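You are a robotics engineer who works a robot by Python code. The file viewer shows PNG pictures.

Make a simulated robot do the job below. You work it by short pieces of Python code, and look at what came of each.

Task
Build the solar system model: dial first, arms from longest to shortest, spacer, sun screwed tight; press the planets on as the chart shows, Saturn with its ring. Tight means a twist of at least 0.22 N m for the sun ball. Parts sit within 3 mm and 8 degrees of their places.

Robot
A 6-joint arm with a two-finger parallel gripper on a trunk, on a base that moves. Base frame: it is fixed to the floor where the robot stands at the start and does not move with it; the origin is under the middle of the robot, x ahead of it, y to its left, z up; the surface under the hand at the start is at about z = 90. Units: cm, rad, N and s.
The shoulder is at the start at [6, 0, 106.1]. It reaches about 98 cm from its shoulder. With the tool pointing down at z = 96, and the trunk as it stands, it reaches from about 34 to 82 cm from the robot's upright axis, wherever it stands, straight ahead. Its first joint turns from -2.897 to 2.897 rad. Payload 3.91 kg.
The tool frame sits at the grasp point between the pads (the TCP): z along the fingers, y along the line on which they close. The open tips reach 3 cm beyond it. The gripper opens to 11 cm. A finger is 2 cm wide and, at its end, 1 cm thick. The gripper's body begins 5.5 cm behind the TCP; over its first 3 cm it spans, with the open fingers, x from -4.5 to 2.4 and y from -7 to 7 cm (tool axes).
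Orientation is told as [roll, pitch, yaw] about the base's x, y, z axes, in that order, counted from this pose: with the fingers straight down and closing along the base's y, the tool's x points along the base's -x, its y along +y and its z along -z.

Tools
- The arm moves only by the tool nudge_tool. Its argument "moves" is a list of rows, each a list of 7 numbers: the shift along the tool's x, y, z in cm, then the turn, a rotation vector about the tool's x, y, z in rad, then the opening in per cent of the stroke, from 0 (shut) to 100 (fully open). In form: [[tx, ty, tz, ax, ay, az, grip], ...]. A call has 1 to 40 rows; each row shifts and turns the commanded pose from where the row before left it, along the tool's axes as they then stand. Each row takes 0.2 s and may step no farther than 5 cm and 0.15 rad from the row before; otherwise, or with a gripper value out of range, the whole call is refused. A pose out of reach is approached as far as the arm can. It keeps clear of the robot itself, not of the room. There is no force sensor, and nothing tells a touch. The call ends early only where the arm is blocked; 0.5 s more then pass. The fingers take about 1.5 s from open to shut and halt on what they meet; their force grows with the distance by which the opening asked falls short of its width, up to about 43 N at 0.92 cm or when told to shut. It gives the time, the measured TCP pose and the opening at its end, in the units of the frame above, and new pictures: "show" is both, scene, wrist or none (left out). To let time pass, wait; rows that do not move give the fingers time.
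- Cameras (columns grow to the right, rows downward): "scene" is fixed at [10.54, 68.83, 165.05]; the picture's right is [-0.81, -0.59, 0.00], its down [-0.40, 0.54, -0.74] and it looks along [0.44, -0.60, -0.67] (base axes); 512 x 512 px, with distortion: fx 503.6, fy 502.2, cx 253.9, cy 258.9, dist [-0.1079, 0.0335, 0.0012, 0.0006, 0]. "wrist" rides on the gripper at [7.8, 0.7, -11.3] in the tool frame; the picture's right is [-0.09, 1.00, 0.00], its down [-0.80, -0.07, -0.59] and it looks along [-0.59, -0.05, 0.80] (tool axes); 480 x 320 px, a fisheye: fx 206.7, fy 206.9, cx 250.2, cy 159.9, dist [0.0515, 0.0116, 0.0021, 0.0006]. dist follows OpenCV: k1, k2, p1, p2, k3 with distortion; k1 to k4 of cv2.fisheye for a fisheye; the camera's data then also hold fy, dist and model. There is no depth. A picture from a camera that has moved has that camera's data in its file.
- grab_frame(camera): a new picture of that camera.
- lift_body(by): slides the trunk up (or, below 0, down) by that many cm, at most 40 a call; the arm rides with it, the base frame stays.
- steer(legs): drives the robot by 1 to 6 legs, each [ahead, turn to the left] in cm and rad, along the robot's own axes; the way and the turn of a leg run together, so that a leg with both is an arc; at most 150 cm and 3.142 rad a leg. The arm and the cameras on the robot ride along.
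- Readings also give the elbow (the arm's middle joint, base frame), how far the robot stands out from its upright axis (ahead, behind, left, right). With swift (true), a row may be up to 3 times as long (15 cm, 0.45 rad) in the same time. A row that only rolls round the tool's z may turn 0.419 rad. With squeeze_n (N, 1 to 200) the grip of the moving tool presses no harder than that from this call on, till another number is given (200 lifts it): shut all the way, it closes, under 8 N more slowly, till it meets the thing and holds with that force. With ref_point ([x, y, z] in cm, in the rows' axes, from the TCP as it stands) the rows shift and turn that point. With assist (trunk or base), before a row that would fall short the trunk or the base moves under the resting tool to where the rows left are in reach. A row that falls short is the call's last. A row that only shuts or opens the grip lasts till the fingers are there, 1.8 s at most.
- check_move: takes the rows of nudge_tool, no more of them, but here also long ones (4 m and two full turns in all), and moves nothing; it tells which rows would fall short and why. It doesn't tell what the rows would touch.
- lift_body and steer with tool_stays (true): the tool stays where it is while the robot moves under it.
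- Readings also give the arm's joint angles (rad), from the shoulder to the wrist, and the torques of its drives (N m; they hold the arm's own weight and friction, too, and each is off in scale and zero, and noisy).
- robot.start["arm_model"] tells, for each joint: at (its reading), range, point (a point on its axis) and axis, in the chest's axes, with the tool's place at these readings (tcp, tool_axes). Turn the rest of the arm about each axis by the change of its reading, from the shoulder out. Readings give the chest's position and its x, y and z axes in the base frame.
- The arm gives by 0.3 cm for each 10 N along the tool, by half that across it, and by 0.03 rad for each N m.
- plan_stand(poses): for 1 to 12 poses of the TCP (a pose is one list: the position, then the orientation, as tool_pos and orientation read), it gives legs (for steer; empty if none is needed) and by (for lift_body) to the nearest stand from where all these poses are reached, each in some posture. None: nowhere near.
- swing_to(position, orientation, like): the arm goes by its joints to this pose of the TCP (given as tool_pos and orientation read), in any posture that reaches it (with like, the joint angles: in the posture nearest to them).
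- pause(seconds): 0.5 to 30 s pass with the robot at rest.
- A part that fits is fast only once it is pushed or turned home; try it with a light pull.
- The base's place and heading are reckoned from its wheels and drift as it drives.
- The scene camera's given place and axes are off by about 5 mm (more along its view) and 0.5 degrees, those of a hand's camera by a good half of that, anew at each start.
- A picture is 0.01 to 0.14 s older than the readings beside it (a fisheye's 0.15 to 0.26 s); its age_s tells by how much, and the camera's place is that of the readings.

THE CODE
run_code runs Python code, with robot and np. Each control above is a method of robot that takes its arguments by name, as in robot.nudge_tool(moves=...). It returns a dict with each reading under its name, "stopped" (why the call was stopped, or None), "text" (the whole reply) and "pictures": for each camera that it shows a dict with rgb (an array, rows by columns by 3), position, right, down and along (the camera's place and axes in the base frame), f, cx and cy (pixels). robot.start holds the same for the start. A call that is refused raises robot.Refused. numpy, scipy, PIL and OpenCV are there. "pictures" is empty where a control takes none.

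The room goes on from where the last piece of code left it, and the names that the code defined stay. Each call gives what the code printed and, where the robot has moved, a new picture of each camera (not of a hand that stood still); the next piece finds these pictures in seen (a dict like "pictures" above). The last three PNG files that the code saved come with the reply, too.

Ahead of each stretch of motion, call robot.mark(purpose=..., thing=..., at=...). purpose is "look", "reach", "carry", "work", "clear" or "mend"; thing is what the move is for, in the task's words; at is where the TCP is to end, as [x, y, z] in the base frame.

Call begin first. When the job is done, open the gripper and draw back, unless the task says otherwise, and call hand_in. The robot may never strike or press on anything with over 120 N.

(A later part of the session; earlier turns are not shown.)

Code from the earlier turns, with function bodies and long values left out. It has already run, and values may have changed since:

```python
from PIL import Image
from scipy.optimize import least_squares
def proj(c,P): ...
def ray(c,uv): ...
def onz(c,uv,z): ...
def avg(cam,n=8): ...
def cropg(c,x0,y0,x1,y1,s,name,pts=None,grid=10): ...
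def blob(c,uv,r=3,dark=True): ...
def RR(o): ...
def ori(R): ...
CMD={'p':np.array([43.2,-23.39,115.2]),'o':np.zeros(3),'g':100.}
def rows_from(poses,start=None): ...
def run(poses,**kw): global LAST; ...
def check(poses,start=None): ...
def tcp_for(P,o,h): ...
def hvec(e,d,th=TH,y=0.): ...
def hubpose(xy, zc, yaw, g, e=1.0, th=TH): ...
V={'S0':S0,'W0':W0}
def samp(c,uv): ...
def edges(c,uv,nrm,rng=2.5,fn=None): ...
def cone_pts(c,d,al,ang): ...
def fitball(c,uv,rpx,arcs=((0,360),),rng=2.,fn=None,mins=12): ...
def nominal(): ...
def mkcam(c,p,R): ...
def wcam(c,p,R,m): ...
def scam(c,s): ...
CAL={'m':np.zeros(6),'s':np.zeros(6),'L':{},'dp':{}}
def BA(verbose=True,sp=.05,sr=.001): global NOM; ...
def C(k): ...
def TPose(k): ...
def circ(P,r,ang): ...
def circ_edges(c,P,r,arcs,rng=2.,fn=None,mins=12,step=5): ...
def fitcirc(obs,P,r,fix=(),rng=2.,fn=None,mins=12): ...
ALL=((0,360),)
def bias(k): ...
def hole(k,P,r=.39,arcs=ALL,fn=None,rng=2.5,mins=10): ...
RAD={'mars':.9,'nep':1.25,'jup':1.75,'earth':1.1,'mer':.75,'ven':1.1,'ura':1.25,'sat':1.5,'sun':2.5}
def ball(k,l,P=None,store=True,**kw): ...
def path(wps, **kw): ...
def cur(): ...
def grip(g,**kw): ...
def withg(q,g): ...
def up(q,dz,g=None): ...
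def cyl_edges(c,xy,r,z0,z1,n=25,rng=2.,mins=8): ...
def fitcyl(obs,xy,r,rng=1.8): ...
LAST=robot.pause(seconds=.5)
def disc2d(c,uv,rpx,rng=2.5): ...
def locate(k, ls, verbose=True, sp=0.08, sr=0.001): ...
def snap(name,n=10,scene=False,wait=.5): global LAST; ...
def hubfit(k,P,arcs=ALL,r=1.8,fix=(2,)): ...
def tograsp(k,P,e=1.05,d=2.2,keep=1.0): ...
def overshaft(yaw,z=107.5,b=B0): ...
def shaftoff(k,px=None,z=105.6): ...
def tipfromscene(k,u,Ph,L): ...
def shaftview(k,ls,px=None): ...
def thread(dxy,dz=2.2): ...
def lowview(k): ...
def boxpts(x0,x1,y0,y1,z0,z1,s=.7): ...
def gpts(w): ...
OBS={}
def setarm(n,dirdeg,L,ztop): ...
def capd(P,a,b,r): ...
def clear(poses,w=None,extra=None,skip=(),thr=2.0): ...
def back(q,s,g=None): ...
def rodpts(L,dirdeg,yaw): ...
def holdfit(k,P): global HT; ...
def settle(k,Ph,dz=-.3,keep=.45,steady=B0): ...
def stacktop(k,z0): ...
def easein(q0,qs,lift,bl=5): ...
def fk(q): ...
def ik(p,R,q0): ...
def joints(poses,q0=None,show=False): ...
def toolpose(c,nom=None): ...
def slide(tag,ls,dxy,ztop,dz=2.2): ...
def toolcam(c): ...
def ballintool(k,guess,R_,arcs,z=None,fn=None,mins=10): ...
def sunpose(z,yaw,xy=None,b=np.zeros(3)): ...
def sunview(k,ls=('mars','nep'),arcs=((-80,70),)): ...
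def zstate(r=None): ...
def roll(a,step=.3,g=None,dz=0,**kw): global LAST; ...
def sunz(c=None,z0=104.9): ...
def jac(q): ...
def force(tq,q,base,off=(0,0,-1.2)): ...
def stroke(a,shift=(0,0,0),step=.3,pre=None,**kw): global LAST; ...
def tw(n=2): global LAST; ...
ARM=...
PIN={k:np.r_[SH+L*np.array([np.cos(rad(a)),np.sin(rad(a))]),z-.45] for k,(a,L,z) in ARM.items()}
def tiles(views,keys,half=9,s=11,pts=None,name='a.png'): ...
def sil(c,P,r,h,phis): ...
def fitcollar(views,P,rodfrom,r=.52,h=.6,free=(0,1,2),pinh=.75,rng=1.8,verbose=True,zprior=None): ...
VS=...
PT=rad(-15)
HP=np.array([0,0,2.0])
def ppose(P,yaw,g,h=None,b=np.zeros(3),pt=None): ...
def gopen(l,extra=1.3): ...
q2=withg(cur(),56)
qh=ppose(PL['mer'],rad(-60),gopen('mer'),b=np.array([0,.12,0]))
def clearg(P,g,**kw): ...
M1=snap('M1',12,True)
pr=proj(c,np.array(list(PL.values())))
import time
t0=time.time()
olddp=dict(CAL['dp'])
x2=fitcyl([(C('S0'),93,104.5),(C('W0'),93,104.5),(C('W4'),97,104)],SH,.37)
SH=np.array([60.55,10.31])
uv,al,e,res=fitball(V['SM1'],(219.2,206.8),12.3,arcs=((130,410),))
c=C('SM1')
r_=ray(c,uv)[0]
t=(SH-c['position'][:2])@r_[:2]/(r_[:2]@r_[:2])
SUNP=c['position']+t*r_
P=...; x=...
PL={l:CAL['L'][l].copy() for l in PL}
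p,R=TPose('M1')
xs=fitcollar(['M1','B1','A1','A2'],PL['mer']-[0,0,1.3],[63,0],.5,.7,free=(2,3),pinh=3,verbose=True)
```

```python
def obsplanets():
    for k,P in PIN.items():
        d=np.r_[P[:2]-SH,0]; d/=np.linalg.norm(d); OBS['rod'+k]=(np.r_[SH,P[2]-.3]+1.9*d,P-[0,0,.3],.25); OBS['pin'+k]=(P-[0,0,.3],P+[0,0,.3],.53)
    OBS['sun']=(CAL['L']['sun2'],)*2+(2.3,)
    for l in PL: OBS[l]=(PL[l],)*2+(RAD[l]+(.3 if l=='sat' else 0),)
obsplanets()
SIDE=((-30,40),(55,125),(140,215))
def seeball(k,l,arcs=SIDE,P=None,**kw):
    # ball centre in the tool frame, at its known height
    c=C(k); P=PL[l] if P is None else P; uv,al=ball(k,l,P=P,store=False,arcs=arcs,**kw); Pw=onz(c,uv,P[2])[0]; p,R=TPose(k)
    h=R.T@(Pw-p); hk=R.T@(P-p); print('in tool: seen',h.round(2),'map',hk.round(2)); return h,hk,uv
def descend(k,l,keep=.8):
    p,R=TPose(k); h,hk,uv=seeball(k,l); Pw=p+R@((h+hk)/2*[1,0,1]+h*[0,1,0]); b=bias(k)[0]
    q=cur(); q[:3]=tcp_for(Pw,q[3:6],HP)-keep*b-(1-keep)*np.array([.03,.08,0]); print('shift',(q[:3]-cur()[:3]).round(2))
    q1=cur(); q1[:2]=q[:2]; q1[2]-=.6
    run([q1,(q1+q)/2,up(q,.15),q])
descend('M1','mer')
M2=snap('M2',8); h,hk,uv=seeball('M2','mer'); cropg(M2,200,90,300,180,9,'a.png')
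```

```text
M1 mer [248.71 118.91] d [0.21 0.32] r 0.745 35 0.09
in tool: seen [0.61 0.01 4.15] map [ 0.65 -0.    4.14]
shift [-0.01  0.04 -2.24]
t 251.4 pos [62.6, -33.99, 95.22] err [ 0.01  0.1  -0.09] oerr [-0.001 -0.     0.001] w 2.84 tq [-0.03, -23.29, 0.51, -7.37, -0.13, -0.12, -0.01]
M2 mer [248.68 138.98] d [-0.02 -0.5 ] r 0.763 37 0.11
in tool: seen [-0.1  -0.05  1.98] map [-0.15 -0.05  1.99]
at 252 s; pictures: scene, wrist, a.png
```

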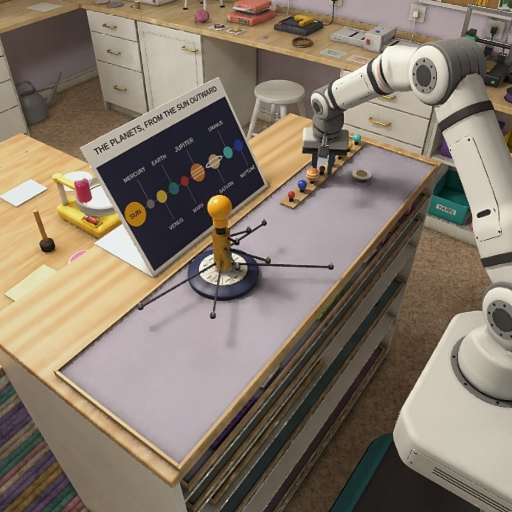

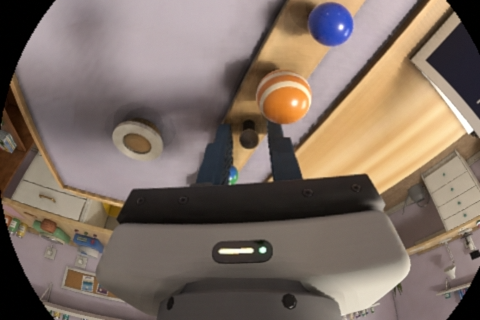

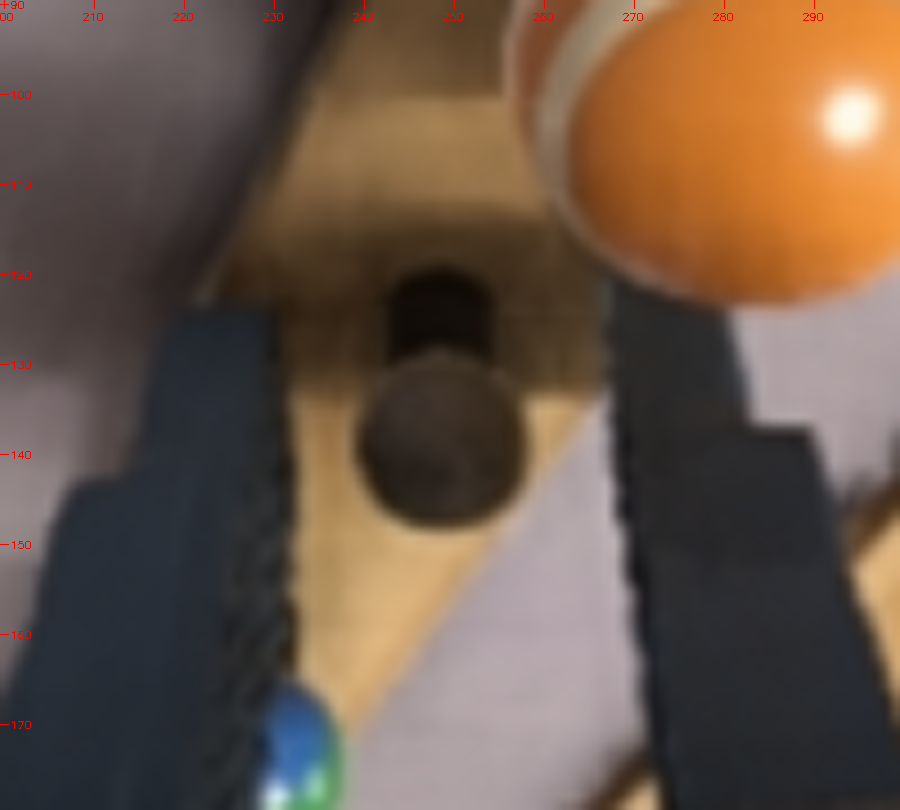

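```python
import inspect,time
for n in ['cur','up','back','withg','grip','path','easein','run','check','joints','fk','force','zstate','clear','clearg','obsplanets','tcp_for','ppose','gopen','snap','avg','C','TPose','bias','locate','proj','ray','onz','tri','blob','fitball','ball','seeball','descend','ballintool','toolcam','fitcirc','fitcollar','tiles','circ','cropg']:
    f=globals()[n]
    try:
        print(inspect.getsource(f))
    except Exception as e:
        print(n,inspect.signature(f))
print(cur()); print(list(OBS.keys()) if isinstance(OBS,dict) else OBS)
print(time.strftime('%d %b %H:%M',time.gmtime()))
cropg(V['M2'],0,0,480,320,2,'a.png',[])
```

```text
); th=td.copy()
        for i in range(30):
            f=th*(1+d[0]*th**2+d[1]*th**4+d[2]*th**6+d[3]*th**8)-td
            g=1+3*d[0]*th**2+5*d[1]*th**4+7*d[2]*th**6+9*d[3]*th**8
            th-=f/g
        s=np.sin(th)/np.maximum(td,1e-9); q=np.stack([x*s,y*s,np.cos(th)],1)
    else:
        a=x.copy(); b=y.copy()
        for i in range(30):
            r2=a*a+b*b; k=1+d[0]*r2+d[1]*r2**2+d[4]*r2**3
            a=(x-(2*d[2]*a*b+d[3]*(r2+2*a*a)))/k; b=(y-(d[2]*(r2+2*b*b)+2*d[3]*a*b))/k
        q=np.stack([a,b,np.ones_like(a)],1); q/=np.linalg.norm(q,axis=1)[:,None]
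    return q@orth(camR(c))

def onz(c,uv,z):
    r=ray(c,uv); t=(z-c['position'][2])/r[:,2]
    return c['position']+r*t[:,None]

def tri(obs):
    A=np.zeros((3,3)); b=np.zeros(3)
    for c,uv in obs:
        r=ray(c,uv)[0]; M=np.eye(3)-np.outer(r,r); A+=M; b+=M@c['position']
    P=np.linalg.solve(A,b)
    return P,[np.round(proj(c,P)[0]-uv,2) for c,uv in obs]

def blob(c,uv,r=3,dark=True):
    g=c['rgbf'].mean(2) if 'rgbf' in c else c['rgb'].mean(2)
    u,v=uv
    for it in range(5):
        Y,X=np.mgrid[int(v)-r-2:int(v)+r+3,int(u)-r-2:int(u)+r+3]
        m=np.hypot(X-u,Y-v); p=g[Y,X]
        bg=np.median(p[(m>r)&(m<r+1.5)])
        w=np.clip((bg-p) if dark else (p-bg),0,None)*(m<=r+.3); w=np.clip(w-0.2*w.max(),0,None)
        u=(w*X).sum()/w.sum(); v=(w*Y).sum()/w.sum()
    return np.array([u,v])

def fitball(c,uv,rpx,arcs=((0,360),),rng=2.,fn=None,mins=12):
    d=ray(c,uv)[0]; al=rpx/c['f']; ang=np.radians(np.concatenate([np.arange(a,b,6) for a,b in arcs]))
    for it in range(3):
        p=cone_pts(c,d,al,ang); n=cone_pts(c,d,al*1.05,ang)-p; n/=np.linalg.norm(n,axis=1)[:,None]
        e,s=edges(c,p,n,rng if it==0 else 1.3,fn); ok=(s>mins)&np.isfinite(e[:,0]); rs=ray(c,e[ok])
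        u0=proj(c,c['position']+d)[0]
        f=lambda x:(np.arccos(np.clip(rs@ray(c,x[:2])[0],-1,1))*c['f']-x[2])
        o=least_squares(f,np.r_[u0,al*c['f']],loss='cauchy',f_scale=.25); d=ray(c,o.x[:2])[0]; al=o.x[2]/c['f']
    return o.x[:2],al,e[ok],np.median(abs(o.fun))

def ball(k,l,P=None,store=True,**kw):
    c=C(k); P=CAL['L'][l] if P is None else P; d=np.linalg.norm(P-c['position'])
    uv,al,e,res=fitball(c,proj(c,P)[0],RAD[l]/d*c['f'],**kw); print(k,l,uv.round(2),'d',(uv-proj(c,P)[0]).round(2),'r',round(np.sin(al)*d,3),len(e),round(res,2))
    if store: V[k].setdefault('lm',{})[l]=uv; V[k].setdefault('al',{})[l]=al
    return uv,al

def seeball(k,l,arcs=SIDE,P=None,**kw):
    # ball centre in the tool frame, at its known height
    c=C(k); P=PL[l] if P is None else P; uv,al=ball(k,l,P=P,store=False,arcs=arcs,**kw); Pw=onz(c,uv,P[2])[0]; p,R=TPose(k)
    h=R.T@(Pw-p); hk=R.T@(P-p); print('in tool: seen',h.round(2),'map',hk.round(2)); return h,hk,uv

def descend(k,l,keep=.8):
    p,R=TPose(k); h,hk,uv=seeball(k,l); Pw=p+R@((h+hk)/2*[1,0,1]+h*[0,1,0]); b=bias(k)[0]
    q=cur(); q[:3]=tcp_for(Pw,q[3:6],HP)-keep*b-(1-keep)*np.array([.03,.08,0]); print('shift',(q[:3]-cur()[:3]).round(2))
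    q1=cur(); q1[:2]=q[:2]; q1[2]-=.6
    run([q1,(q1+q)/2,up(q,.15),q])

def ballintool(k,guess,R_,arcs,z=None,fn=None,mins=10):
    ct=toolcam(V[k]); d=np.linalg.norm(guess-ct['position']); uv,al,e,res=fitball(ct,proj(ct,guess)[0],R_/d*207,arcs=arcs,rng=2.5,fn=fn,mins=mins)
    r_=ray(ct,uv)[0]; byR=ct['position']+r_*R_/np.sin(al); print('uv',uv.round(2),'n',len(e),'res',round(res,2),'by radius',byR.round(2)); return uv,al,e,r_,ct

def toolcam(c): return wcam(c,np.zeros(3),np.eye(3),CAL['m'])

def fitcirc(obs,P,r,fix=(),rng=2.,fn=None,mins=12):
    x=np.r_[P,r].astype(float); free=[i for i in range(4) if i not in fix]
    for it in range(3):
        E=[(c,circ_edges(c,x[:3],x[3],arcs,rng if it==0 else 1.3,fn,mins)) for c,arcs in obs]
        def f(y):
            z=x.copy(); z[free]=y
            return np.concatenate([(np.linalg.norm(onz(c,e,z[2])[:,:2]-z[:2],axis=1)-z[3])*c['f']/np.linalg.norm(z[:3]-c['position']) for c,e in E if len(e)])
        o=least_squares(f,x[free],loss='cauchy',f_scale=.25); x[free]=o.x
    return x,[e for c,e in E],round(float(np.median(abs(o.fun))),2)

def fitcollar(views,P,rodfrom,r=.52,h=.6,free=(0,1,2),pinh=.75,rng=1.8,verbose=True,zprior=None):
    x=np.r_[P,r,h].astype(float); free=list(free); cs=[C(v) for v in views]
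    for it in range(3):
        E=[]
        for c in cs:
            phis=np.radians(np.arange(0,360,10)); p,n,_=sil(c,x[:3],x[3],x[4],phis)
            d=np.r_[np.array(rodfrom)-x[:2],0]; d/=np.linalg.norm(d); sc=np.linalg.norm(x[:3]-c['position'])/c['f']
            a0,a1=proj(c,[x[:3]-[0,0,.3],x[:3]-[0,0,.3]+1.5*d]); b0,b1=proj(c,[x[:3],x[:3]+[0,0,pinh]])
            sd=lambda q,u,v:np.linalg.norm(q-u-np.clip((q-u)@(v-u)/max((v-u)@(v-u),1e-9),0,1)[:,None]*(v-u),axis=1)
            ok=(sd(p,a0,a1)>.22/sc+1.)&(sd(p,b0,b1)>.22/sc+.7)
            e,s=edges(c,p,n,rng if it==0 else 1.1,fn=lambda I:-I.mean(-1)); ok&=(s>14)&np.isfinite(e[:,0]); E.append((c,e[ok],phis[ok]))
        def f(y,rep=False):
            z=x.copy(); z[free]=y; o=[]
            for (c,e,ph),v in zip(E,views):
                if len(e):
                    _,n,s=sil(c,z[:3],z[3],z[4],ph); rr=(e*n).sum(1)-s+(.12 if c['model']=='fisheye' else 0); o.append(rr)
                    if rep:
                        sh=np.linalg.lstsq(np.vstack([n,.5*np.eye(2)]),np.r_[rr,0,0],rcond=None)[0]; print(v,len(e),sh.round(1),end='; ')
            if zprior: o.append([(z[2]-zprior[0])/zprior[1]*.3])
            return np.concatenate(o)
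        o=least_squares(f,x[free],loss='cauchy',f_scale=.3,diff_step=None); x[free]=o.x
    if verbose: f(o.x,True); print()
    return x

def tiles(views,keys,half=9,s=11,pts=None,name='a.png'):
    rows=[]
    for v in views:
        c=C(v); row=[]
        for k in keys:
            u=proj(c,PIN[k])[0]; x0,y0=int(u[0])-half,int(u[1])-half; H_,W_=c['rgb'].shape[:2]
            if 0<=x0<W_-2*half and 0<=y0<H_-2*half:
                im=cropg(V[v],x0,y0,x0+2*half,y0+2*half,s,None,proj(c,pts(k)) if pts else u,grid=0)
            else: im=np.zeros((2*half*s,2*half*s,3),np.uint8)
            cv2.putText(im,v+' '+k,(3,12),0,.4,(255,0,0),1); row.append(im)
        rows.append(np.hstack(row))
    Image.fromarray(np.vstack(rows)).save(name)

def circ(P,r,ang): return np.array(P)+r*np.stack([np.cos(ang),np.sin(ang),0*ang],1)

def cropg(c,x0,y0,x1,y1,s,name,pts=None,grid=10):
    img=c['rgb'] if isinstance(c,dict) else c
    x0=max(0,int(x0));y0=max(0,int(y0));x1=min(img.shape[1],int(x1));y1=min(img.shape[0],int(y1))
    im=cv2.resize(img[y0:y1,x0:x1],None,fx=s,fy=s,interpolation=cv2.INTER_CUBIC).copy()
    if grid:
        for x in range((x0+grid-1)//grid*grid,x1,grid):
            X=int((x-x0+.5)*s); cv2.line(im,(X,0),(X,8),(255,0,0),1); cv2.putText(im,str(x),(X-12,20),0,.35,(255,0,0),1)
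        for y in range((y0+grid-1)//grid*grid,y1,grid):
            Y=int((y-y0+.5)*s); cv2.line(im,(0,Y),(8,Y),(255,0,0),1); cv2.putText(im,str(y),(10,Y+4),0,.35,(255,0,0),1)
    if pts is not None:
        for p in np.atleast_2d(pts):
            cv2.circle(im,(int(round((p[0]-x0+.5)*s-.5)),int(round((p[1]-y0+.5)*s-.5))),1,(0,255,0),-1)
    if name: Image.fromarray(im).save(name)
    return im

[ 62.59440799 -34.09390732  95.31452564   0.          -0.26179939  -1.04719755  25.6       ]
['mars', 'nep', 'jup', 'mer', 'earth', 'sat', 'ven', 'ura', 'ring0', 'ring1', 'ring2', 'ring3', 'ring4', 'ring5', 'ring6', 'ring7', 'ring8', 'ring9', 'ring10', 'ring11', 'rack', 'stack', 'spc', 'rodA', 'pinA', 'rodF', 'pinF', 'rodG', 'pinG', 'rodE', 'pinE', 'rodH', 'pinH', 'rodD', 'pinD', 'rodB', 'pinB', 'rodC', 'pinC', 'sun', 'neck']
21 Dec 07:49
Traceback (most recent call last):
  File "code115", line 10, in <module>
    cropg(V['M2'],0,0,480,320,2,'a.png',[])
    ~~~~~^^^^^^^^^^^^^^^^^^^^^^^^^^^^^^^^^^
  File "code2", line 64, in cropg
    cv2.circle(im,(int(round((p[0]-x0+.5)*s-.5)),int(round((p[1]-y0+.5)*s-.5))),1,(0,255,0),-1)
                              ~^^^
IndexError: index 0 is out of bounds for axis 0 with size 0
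at 252 s; pictures: none, as the robot has not moved
```

```python
cropg(V['M2'],0,0,480,320,2,'a.png',None,grid=20);
Image.fromarray(V['SM2']['rgb'] if 'SM2' in V else seen['scene']['rgb']).resize((1024,1024),Image.BICUBIC).save('b.png')
```

```text
at 252 s; pictures: a.png, b.png
```

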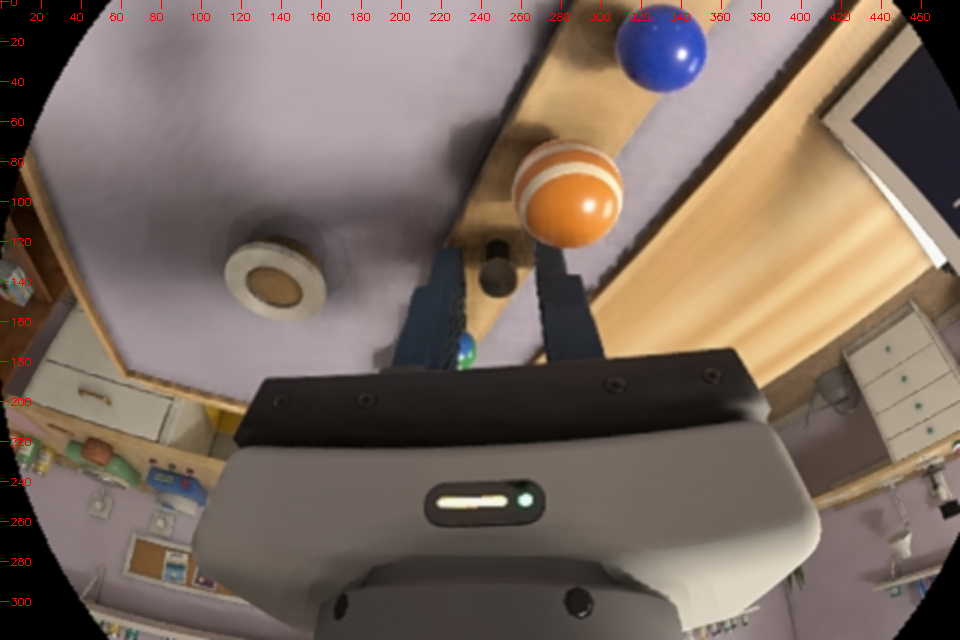

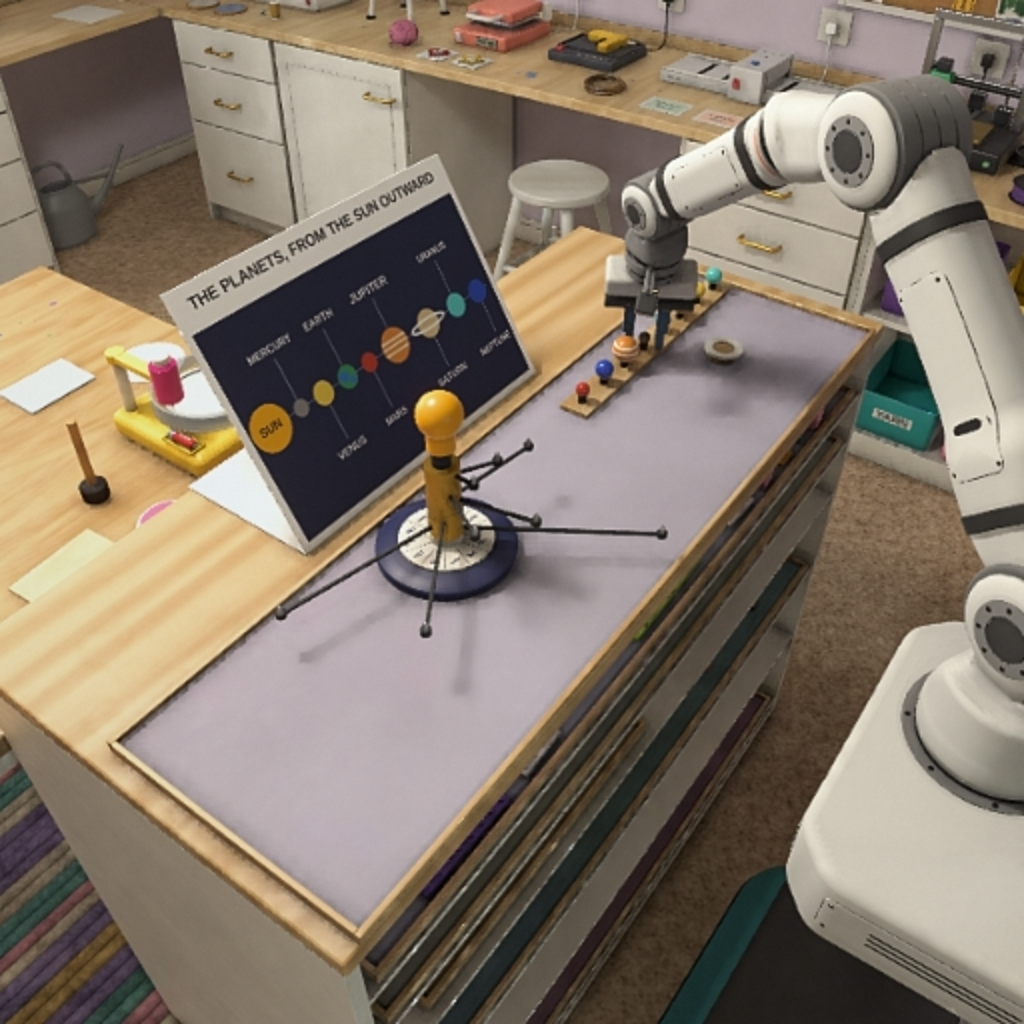

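```python
grip(0,squeeze_n=30); snap('M3')
print(LAST['width'],LAST['joint torques'],zstate())
a=cropg(V['M2'],215,105,285,165,7,None,None); b=cropg(V['M3'],215,105,285,165,7,None,None)
Image.fromarray(np.hstack([a,b])).save('a.png')
locate('M3',['nep','jup']); print(SIDE)
```

```text
t 252.8 pos [62.52, -33.98, 95.42] err [-0.07  0.11  0.11] oerr [-0.001 -0.     0.001] w 1.43 tq [-0.01, -22.3, 0.41, -7.57, -0.08, -0.16, 0.03]
1.43 [-0.11, -22.55, 0.36, -7.37, -0.03, -0.11, 0.02] (95.39, 0.08, -22.55, 0.02)
M3 nep [329.1   23.31] d [ 1.23 -0.79] r 1.167 60 0.08
M3 jup [282.59  95.4 ] d [ 1.07 -1.06] r 1.684 54 0.21
M3 dp [-0.05 -0.07  0.05] res [-0.1 -0.   0.1  0.1] true-cmd [0.01 0.17 0.11] [-0.     0.     0.003]
((-30, 40), (55, 125), (140, 215))
at 253 s; pictures: scene, wrist, a.png
```

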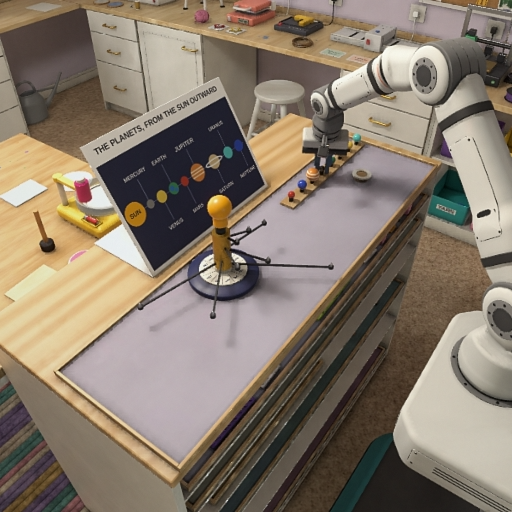

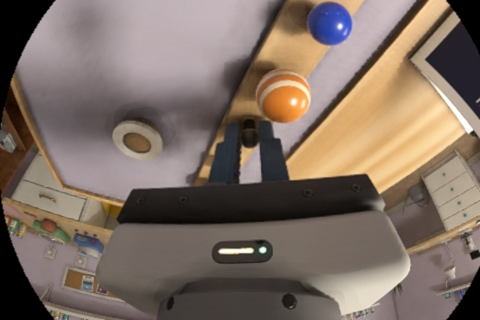

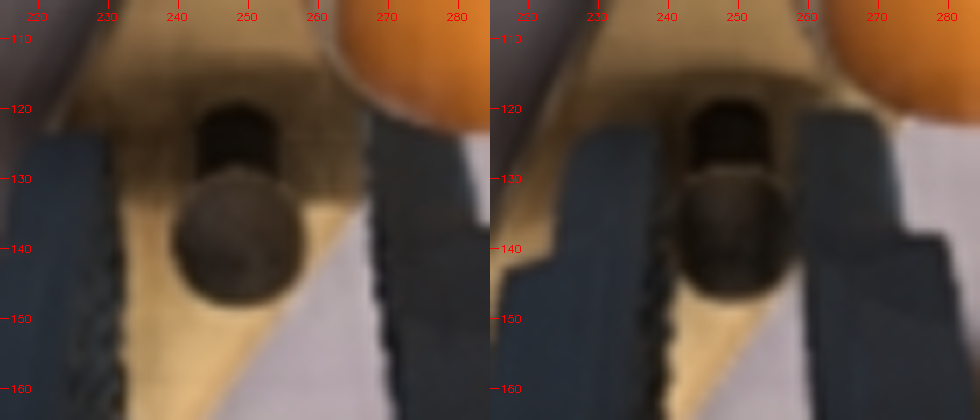

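```python
p,R=TPose('M3'); HM=R.T@(PL['mer']-p); UPM=R.T@np.array([0,0,1.]); print(HM.round(2),UPM.round(3))
robot.mark(purpose='carry',thing='Mercury',at=[56.1,10.5,105.9])
q=cur(); run([up(q,.3),up(q,.9),up(q,1.8),up(q,3.0),up(q,4.2)]); snap('M4',scene=True)
print(LAST['width'],zstate())
a=cropg(V['M3'],215,105,285,165,7,None,None); b=cropg(V['M4'],215,105,285,165,7,None,None)
Image.fromarray(np.hstack([a,b])).save('a.png')
cropg(V['SM4'],285,130,365,200,10,'b.png',None);
```

```text
[-0.07 -0.04  2.17] [-0.258 -0.    -0.966]
t 254.8 pos [62.61, -33.77, 99.45] err [ 0.02  0.32 -0.06] oerr [-0.001 -0.     0.001] w 1.43 tq [0.1, -23.04, 0.34, -8.24, -0.02, -0.05, -0.03]
1.43 (99.52, 0.0, -22.41, 0.02)
at 255 s; pictures: scene, wrist, a.png, b.png
```

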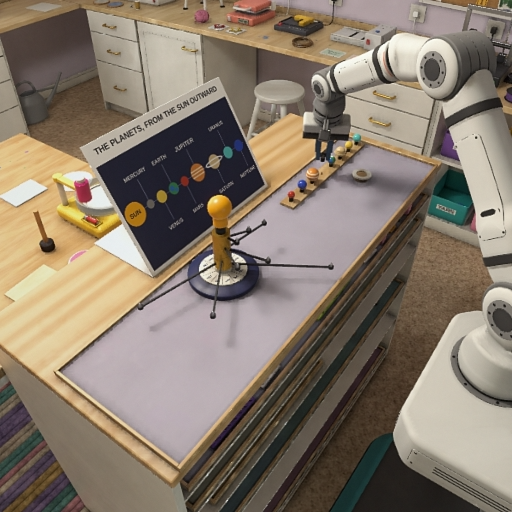

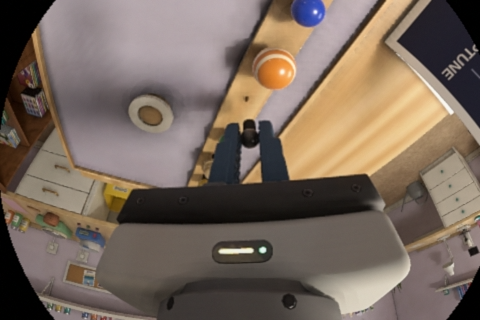

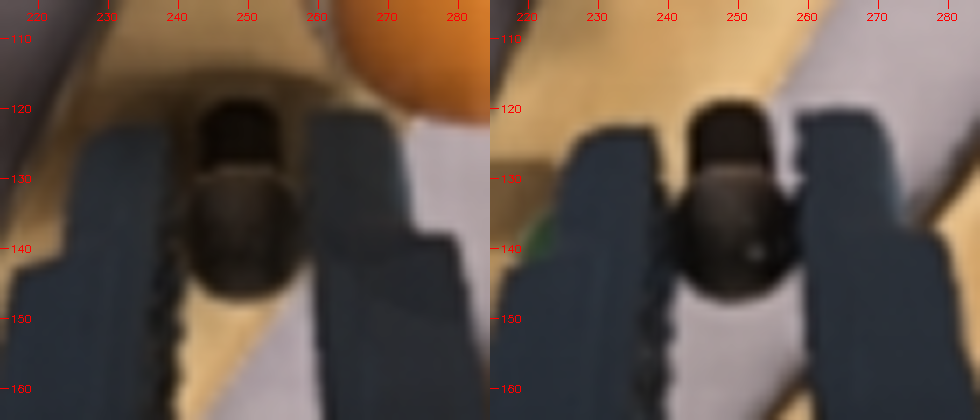

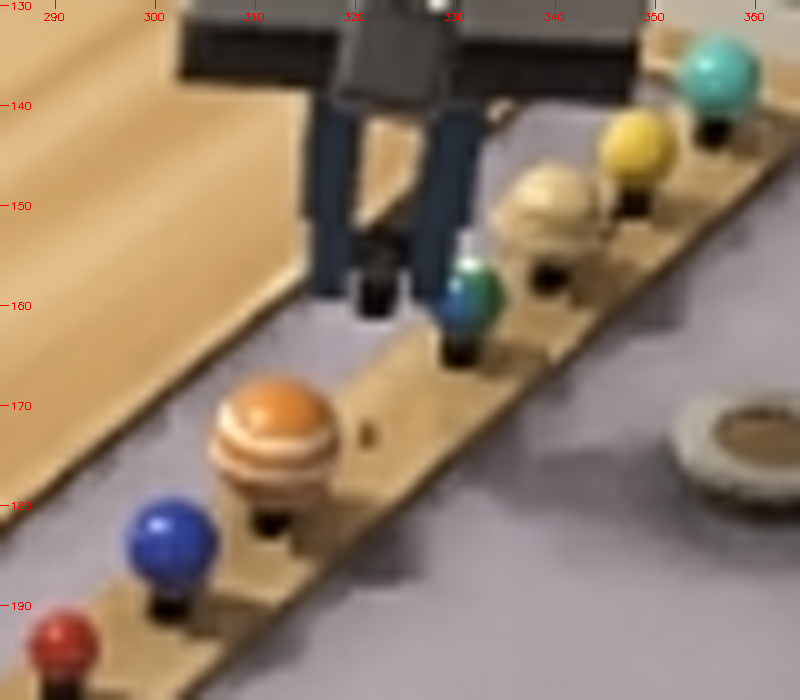

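```python
def cylpts(c,F,U,r,h=.6):
    # silhouette sample points of a socket (foot F, axis U) as seen from camera c: two sides and the near foot arc
    v=c['position']-F; v-=U*(v@U); v/=np.linalg.norm(v); s=np.cross(U,v)
    P=[];N=[]
    for sg in(-1,1):
        for t in np.linspace(.12,h,5): P.append(F+U*t+sg*s*r); N.append(sg*s)
    for a in np.radians(np.arange(-75,76,12.5)):
        n=v*np.cos(a)+s*np.sin(a); P.append(F+n*r); N.append(n)
    P=np.array(P);N=np.array(N); p=proj(c,P); 
    # image normals
    T=np.vstack([np.tile(U,(10,1)),np.cross(U,N[10:])]); t=proj(c,P+.02*T)-p; t/=np.linalg.norm(t,axis=1)[:,None]; n=np.stack([t[:,1],-t[:,0]],1)
    n*=np.sign(((proj(c,P+.02*N)-p)*n).sum(1))[:,None]
    return p,n
def fitsock(c,F,U,r=.5,h=.55,freer=True,mins=12,show=None):
    v=c['position']-F; v-=U*(v@U); v/=np.linalg.norm(v); s=np.cross(U,v); x=np.array([0,0,r])
    for it in range(3):
        p,n=cylpts(c,F+x[0]*v+x[1]*s,U,x[2],h); e,st=edges(c,p,n,2. if it==0 else 1.2,fn=lambda I:-I.mean(-1)); ok=(st>mins)&np.isfinite(e[:,0])
        def f(y):
            p,n=cylpts(c,F+y[0]*v+y[1]*s,U,y[2],h); return np.r_[((e-p)*n).sum(1)[ok],(y[2]-r)*(0.1 if freer else 300)]
        o=least_squares(f,x,loss='cauchy',f_scale=.3,diff_step=None); x=o.x
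    Fn=F+x[0]*v+x[1]*s; print('foot',Fn.round(2),'moved',x[:2].round(2),'r',x[2].round(3),'n',ok.sum(),'res',np.median(abs(o.fun)).round(2))
    return Fn,x[2],e[ok]
ct=toolcam(V['M4']); FM,rs,e=fitsock(ct,HM-1.7*UPM,UPM)
uv,al,e2,r_,_=ballintool('M4',HM,.76,((50,130),))
print('ball proj',proj(ct,HM))
cropg(V['M4'],230,110,270,155,16,'a.png',np.vstack([e,e2]));
# rack peg
locate('M4',['nep','jup']); c=C('M4'); pg=np.r_[PL['mer'][:2],91.65]
cropg(V['M4'],230,85,265,115,20,'b.png',proj(c,[pg,pg+[0,0,.5],pg+[0,0,1.]]));
```

```text
foot [ 0.35 -0.    3.81] moved [-0.01 -0.03] r 0.522 n 23 res 0.04
uv [249.26 138.32] n 14 res 0.08 by radius [-0.15 -0.01  2.16]
ball proj [[248.79740783 137.50215104]]
M4 nep [307.34   9.9 ] d [-0.36 -0.  ] r 1.179 45 0.11
M4 jup [272.87  68.09] d [-0.75 -0.08] r 1.626 48 0.3
M4 dp [ 0.05  0.01 -0.02] res [-0.2 -0.1  0.2  0.1] true-cmd [ 0.06  0.39 -0.01] [-0.     0.     0.002]
at 255 s; pictures: a.png, b.png
```

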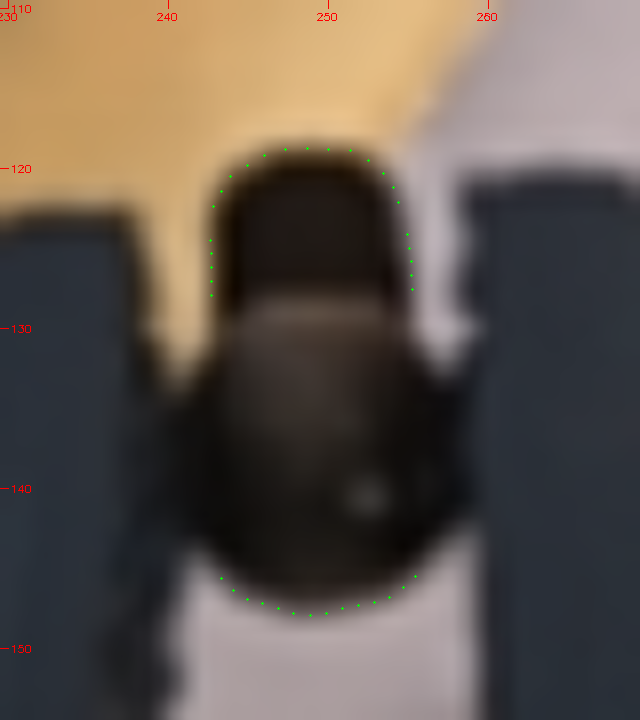

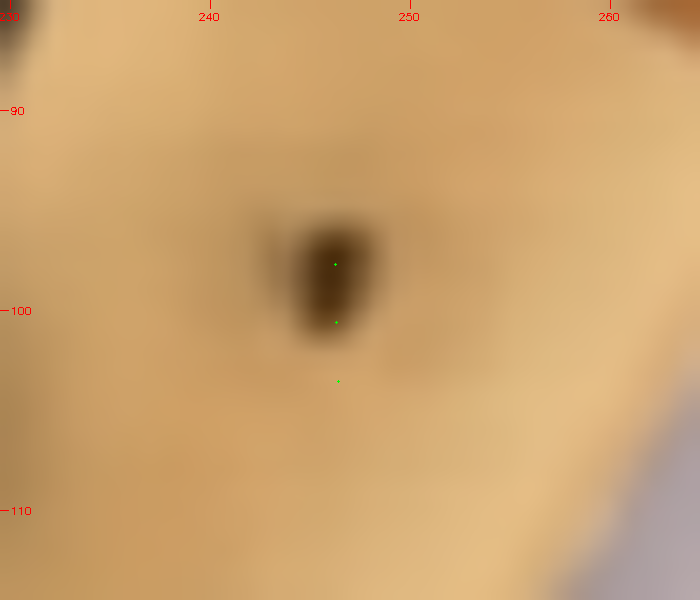

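```python
OBS.pop('mer',None); PL0={k:v.copy() for k,v in PL.items()}; PLr=PL.pop('mer')
def fpose(k,dz,yaw,F,b=np.zeros(3),g=0.):
    o=np.array([0,PT,yaw]); return np.r_[tcp_for(PIN[k]+[0,0,dz],o,F)-b,o,g]
def heldpts(F,U,r,hc):
    a=np.linspace(0,2*np.pi,12,endpoint=False); X=np.cross(U,[0,1,0]); Y=np.cross(U,X); ring=np.cos(a)[:,None]*X+np.sin(a)[:,None]*Y
    return np.vstack([F+.52*ring]+[F+U*(hc+r*np.sin(t))+r*np.cos(t)*ring for t in(-1,-.5,0,.5,1)])
yw=np.radians(-2); qs=fpose('C',1.15,yw,FM,np.array([.03,.05,0])); print(qs.round(2))
q0=cur(); mid=qs.copy(); mid[:3]=[56.5,-3,111.5]; mid[5]=np.radians(-15)
P=path([mid,up(qs,3.0),up(qs,1.0)],blend=[6,2.5],acc=1.6); P=np.vstack([P,[up(qs,.55)],[up(qs,.2)],[qs]])
print(P[:,:3].round(1)); clear(P,w=1.5,extra=heldpts(FM,UPM,.76,1.7),thr=2.5); Q=joints(P); check(P)
clear([fpose('C',0,yw,FM)],w=3,thr=0)
q=fpose('C',0,yw,FM); s_=dict(CMD); CMD.update(p=up(q,.1)[:3],o=q[3:6]); clear([q],w=3,thr=3); CMD.update(s_)
```

```text
[ 55.91  10.44 107.17   0.    -0.26  -0.03   0.  ]
[[ 62.4 -33.   99.9]
 [ 61.8 -29.9 101.1]
 [ 61.1 -26.3 102.5]
 [ 60.4 -22.7 103.9]
 [ 59.6 -19.  105.3]
 [ 58.9 -15.4 106.7]
 [ 58.2 -11.8 108.1]
 [ 57.5  -8.1 109.5]
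 [ 56.9  -4.4 110.6]
 [ 56.5  -0.5 111. ]
 [ 56.2   3.5 110.9]
 [ 56.    7.4 110.5]
 [ 55.9  10.4 109.3]
 [ 55.9  10.4 108.2]
 [ 55.9  10.4 107.7]
 [ 55.9  10.4 107.4]
 [ 55.9  10.4 107.2]]
rows 17 {('finger', 'jup'): (1.64, 1), ('finger', 'spc'): (1.99, 16), ('finger', 'rodC'): (2.08, 16), ('finger', 'pinC'): (1.26, 16), ('finger', 'sun'): (0.56, 12), ('finger', 'neck'): (1.26, 12), ('held', 'jup'): (1.45, 1), ('held', 'stack'): (2.48, 16), ('held', 'spc'): (2.36, 16), ('held', 'rodC'): (1.2, 16), ('held', 'pinC'): (0.44, 16), ('held', 'sun'): (1.09, 12), ('held', 'neck'): (1.74, 15)}
end [-0.23  0.23  0.    1.92 -0.1   0.74  0.34] max step [0.08 0.07 0.   0.08 0.01 0.03 0.05] min [-0.23  0.18  0.    1.45 -0.19  0.74  0.29] max [ 0.5   0.66  0.    1.92 -0.08  0.83  0.66] err 0.0
every row is in reach
rows 1 {}
rows 1 {('finger', 'stack'): (2.28, 0), ('finger', 'spc'): (2.18, 0), ('finger', 'rodD'): (2.97, 0), ('finger', 'rodB'): (2.78, 0), ('finger', 'pinB'): (2.96, 0), ('finger', 'rodC'): (1.61, 0), ('finger', 'pinC'): (1.06, 0), ('finger', 'sun'): (2.02, 0), ('finger', 'neck'): (2.1, 0), ('body', 'sun'): (2.14, 0)}
at 255 s; pictures: scene, wrist
```

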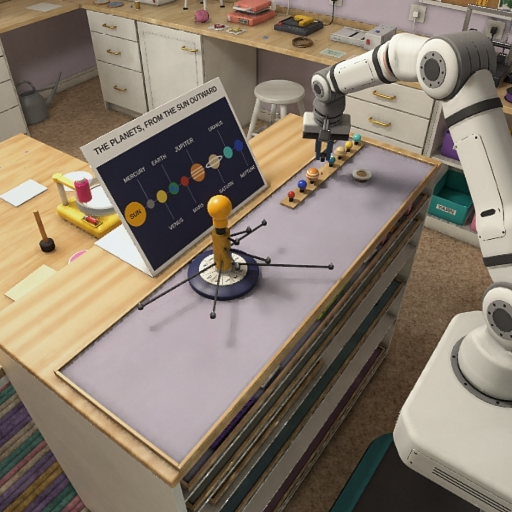

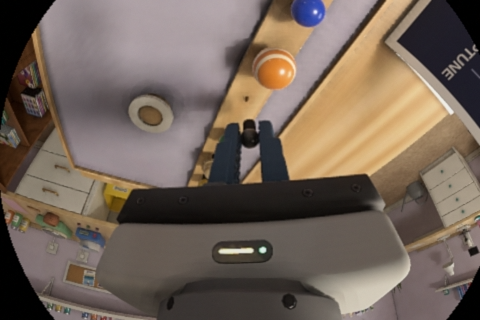

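```python
m0=q0.copy(); m0[:3]=[61.3,-29,103]; m0[5]=np.radians(-54)
mid=qs.copy(); mid[:3]=[54.4,-1,109.8]; mid[5]=np.radians(-12)
a=qs.copy(); a[:3]+=[-1.1,0,2.0]; b=qs.copy(); b[:3]+=[-.4,0,.9]
P=path([m0,mid,a,b],blend=[3,6,2.5],acc=1.8); P=np.vstack([P,[qs+np.r_[-.15,0,.45,0,0,0,0]],[up(qs,.15)],[qs]])
print(P[:,:3].round(1)); clear(P,w=1.5,extra=heldpts(FM,UPM,.76,1.7),thr=2.5); Q=joints(P)
```

```text
[[ 62.4 -33.2 100.1]
 [ 61.7 -30.7 101.8]
 [ 60.9 -27.2 103.4]
 [ 59.9 -23.4 104.3]
 [ 59.  -19.7 105.3]
 [ 58.1 -15.9 106.2]
 [ 57.2 -12.2 107.1]
 [ 56.2  -8.4 108. ]
 [ 55.3  -4.6 108.9]
 [ 54.8  -0.7 109.4]
 [ 54.6   3.2 109.5]
 [ 54.7   7.2 109.4]
 [ 55.   10.2 108.9]
 [ 55.5  10.4 108.1]
 [ 55.8  10.4 107.6]
 [ 55.9  10.4 107.3]
 [ 55.9  10.4 107.2]]
rows 17 {('finger', 'jup'): (2.15, 1), ('finger', 'spc'): (1.99, 16), ('finger', 'rodC'): (2.08, 16), ('finger', 'pinC'): (1.26, 16), ('finger', 'sun'): (1.54, 15), ('finger', 'neck'): (1.58, 15), ('held', 'jup'): (2.23, 1), ('held', 'stack'): (2.48, 16), ('held', 'spc'): (2.36, 16), ('held', 'rodC'): (1.2, 16), ('held', 'pinC'): (0.44, 16), ('held', 'sun'): (1.95, 13), ('held', 'neck'): (1.74, 15)}
end [-0.23  0.23  0.    1.92 -0.1   0.74  0.34] max step [0.08 0.08 0.   0.08 0.01 0.02 0.06] min [-0.24  0.15  0.    1.45 -0.19  0.74  0.28] max [ 0.5   0.66  0.    1.96 -0.08  0.81  0.66] err 0.0
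at 255 s; pictures: none, as the robot has not moved
```

```python
run(P); snap('M5',scene=True); print(zstate(),LAST['joint torques'])
c=C('M5'); p,R=TPose('M5'); Fw=p+R@FM; print('foot-pin',(Fw-PIN['C']).round(2))
a=np.linspace(0,2*np.pi,16,endpoint=False)
pts=np.vstack([circ(PIN[k],.53,a) for k in 'CDHBE']+[PIN['C']+[0,0,.75]])
cropg(V['M5'],130,20,370,180,4,'a.png',proj(c,pts),grid=20)
cropg(V['M5'],225,90,275,150,14,'b.png',proj(c,pts))
cs=C('SM5'); u=proj(cs,PIN['C'])[0]; cropg(V['SM5'],u[0]-20,u[1]-25,u[0]+20,u[1]+15,20,'c.png',proj(cs,np.vstack([PIN['C'],PIN['C']+[0,0,.75],Fw])));
```

```text
t 259.1 pos [55.77, 10.49, 107.44] err [-0.14  0.05  0.27] oerr [ 0.    -0.004 -0.002] w 1.43 tq [-0.02, -13.96, 0.35, -7.83, -0.1, -0.27, 0.04]
(107.37, 0.2, -14.3, 0.0) [0.1, -14.3, 0.5, -7.79, -0.05, -0.18, 0.0]
foot-pin [-0.09  0.06  1.32]
at 260 s; pictures: scene, wrist, a.png, b.png, c.png
```

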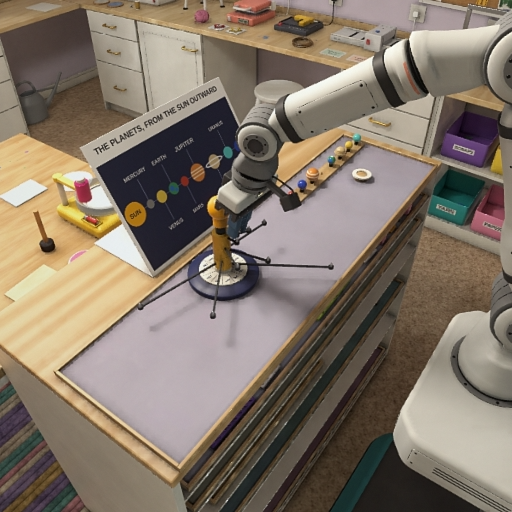

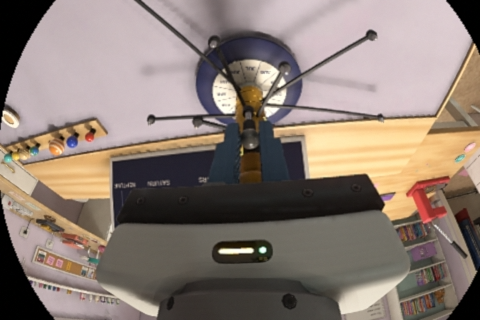

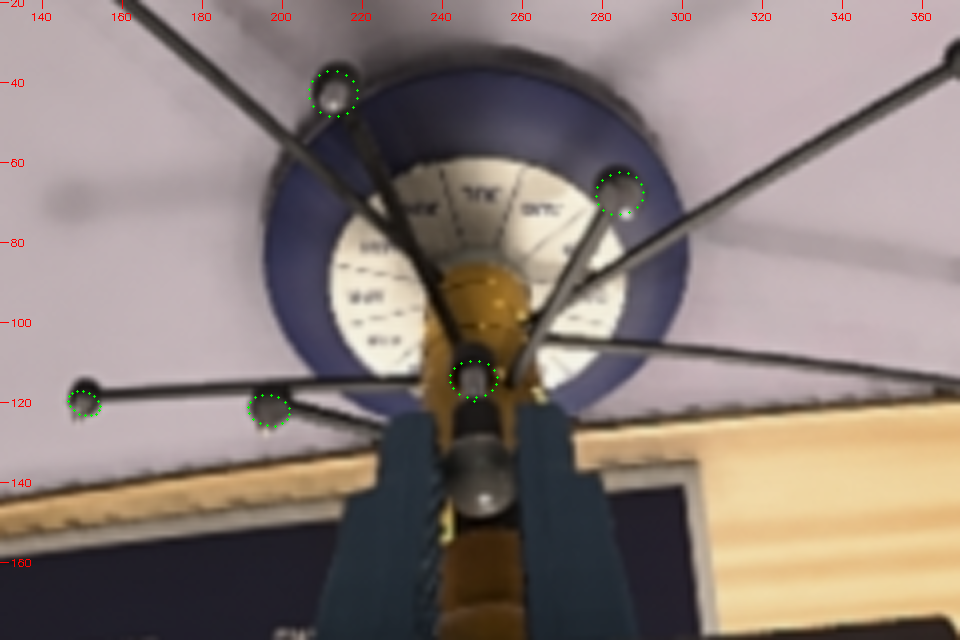

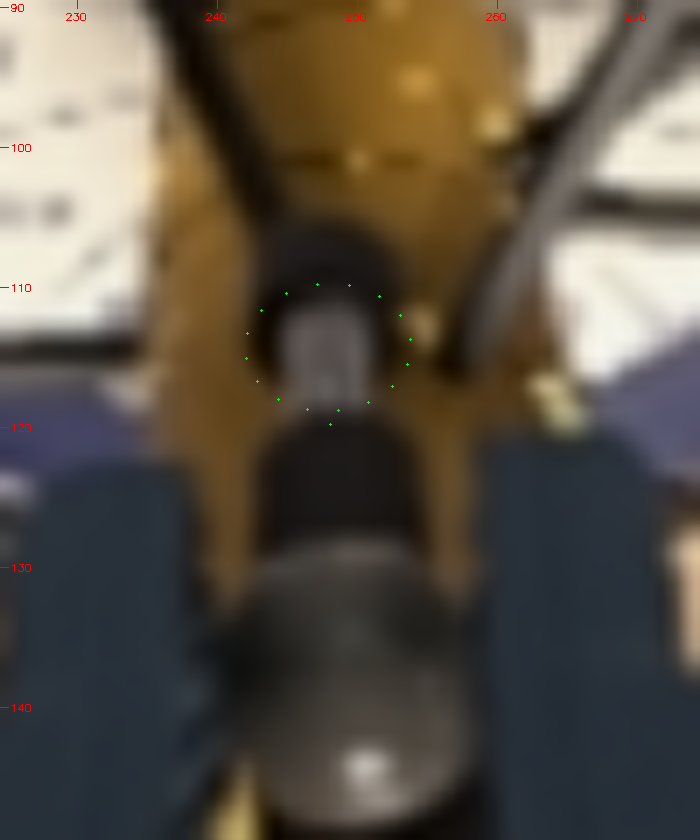

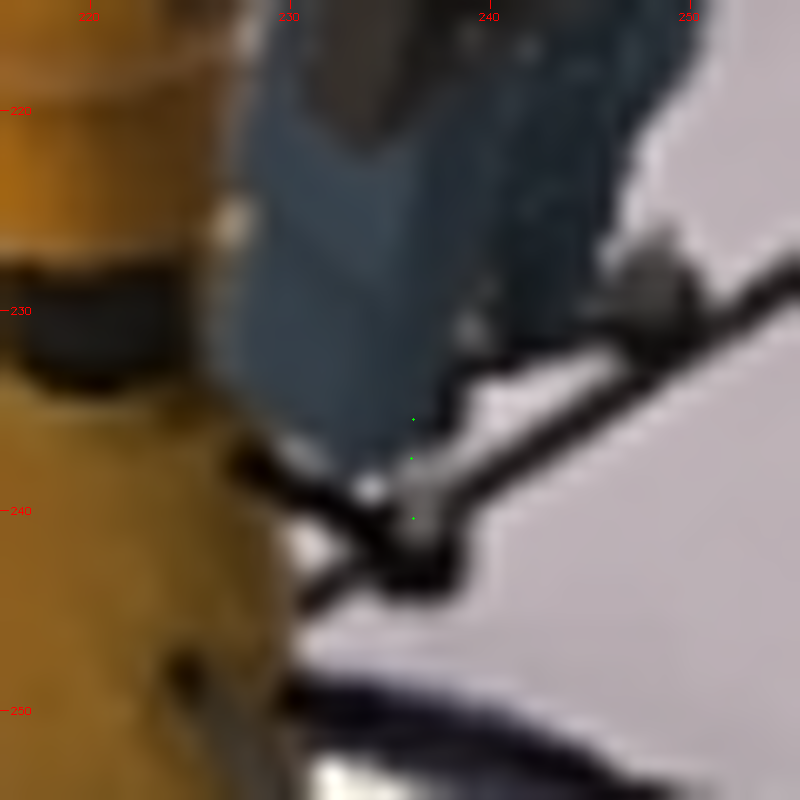

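```python
def locpins(k,ks,extra=()):
    CAL['dp'].pop(k,None); V[k]['lm']={}; c=C(k)
    for n in ks:
        CAL['L']['pin'+n]=PIN[n]; x=fitcollar([k],PIN[n],SH,r=.52,free=(0,1),verbose=False); V[k]['lm']['pin'+n]=proj(c,x[:3])[0]; print(n,(x[:2]-PIN[n][:2]).round(2),end='; ')
    print(); locate(k,list(extra))
locpins('M5','DHBEGF')
p,R=TPose('M5'); print('foot-pin',(p+R@FM-PIN['C']).round(2))
x=fitcollar(['M5'],PIN['C'],SH,free=(0,1)); print(x[:3]-PIN['C'])
c=C('M5'); pp,nn=cylpts(c,PIN['C']-[0,0,.6],np.array([0,0,1.]),.52); p2,n2=cylpts(c,PIN['C'],np.array([0,0,1.]),.28)
cropg(V['M5'],235,100,265,130,24,'b.png',np.vstack([pp,p2]))
F2,_,e=fitsock(c,PIN['C']-[0,0,.6],np.array([0,0,1.]),r=.52,mins=6); print(F2+[0,0,.6]-PIN['C'])
```

```text
D [0.08 0.  ]; H [-0.02  0.05]; B [-0.03  0.  ]; E [-0.02 -0.04]; G [ 0.07 -0.05]; F [-0.04 -0.14]; 
M5 dp [-0.04 -0.01  0.04] res [-0.1 -0.6 -0.2  0.4  0.1  0.1  0.3 -0.1  0.2 -0.1  0.   0.3] true-cmd [-0.11  0.1   0.22] [ 0.003 -0.004  0.002]
foot-pin [-0.13  0.06  1.37]
M5 20 [0. 0.]; 
[-0.08379508  0.01091865  0.        ]
foot [ 56.46  10.48 101.65] moved [0.13 0.  ] r 0.487 n 20 res 0.06
[-0.12756142  0.00972239  0.        ]
at 260 s; pictures: b.png
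```

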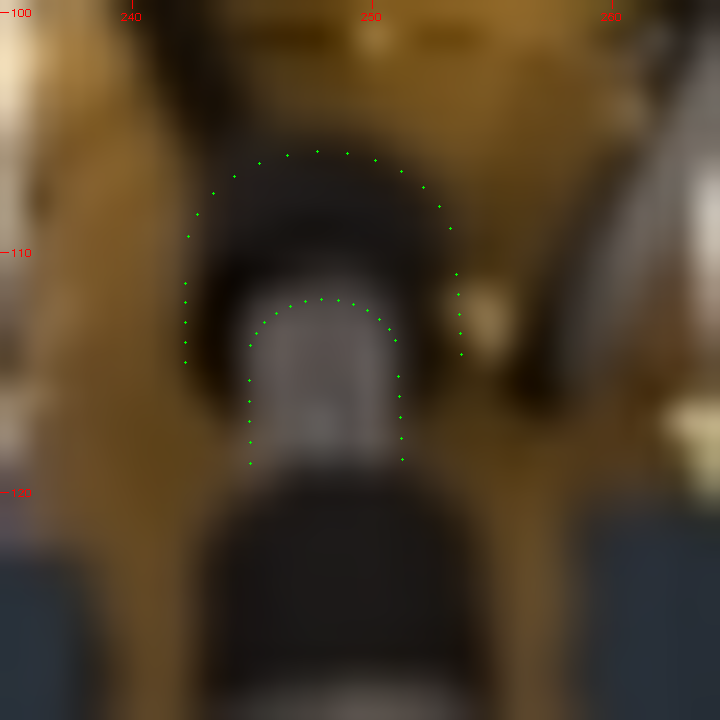

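```python
print(list(V.keys())[-45:])
print({k:list(V[k].get('lm',{}).keys()) for k in list(V.keys())[-22:]})
for k in PIN: print(k,np.linalg.norm(PIN[k][:2]-SH).round(2),PIN[k].round(2))
```

```text
['SB1', 'B2', 'B3', 'SB3', 'B4a', 'B4b', 'SB4b', 'C1', 'SC1', 'C2', 'C3', 'SC3', 'C4a', 'C4b', 'SC4b', 'P1', 'SP1', 'P2', 'P3', 'SP3', 'P4', 'SP4', 'U1', 'SU1', 'U2', 'SU2', 'U3', 'SU3', 'U4', 'SU4', 'U5', 'SU5', 'U6', 'SU6', 'U7', 'U8', 'SU8', 'M1', 'SM1', 'M2', 'M3', 'M4', 'SM4', 'M5', 'SM5']
{'SU1': [], 'U2': [], 'SU2': [], 'U3': ['mars', 'nep'], 'SU3': [], 'U4': [], 'SU4': [], 'U5': [], 'SU5': [], 'U6': ['mars', 'nep'], 'SU6': [], 'U7': [], 'U8': [], 'SU8': [], 'M1': ['mer', 'jup', 'nep'], 'SM1': [], 'M2': [], 'M3': ['nep', 'jup'], 'M4': ['nep', 'jup'], 'SM4': [], 'M5': ['pinD', 'pinH', 'pinB', 'pinE', 'pinG', 'pinF'], 'SM5': []}
A 22.1 [42.   -1.7  94.48]
F 19.74 [64.63 29.62 95.68]
G 16.3 [51.74 24.02 96.72]
E 12.55 [59.01 -2.15 97.71]
H 9.99 [50.77  8.24 98.94]
D 7.98 [53.56 14.16 99.95]
B 5.93 [ 57.73   5.1  101.04]
C 3.97 [ 56.59  10.47 102.25]
at 260 s; pictures: none, as the robot has not moved
```

```python
a=np.linspace(0,2*np.pi,12,endpoint=False)
tiles(['U3','U6','U8','M5','SM1','SM4'],'CBDHEGFA',half=9,s=8,pts=lambda k:circ(PIN[k],.53,a))
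```

```text
at 260 s; pictures: a.png
```

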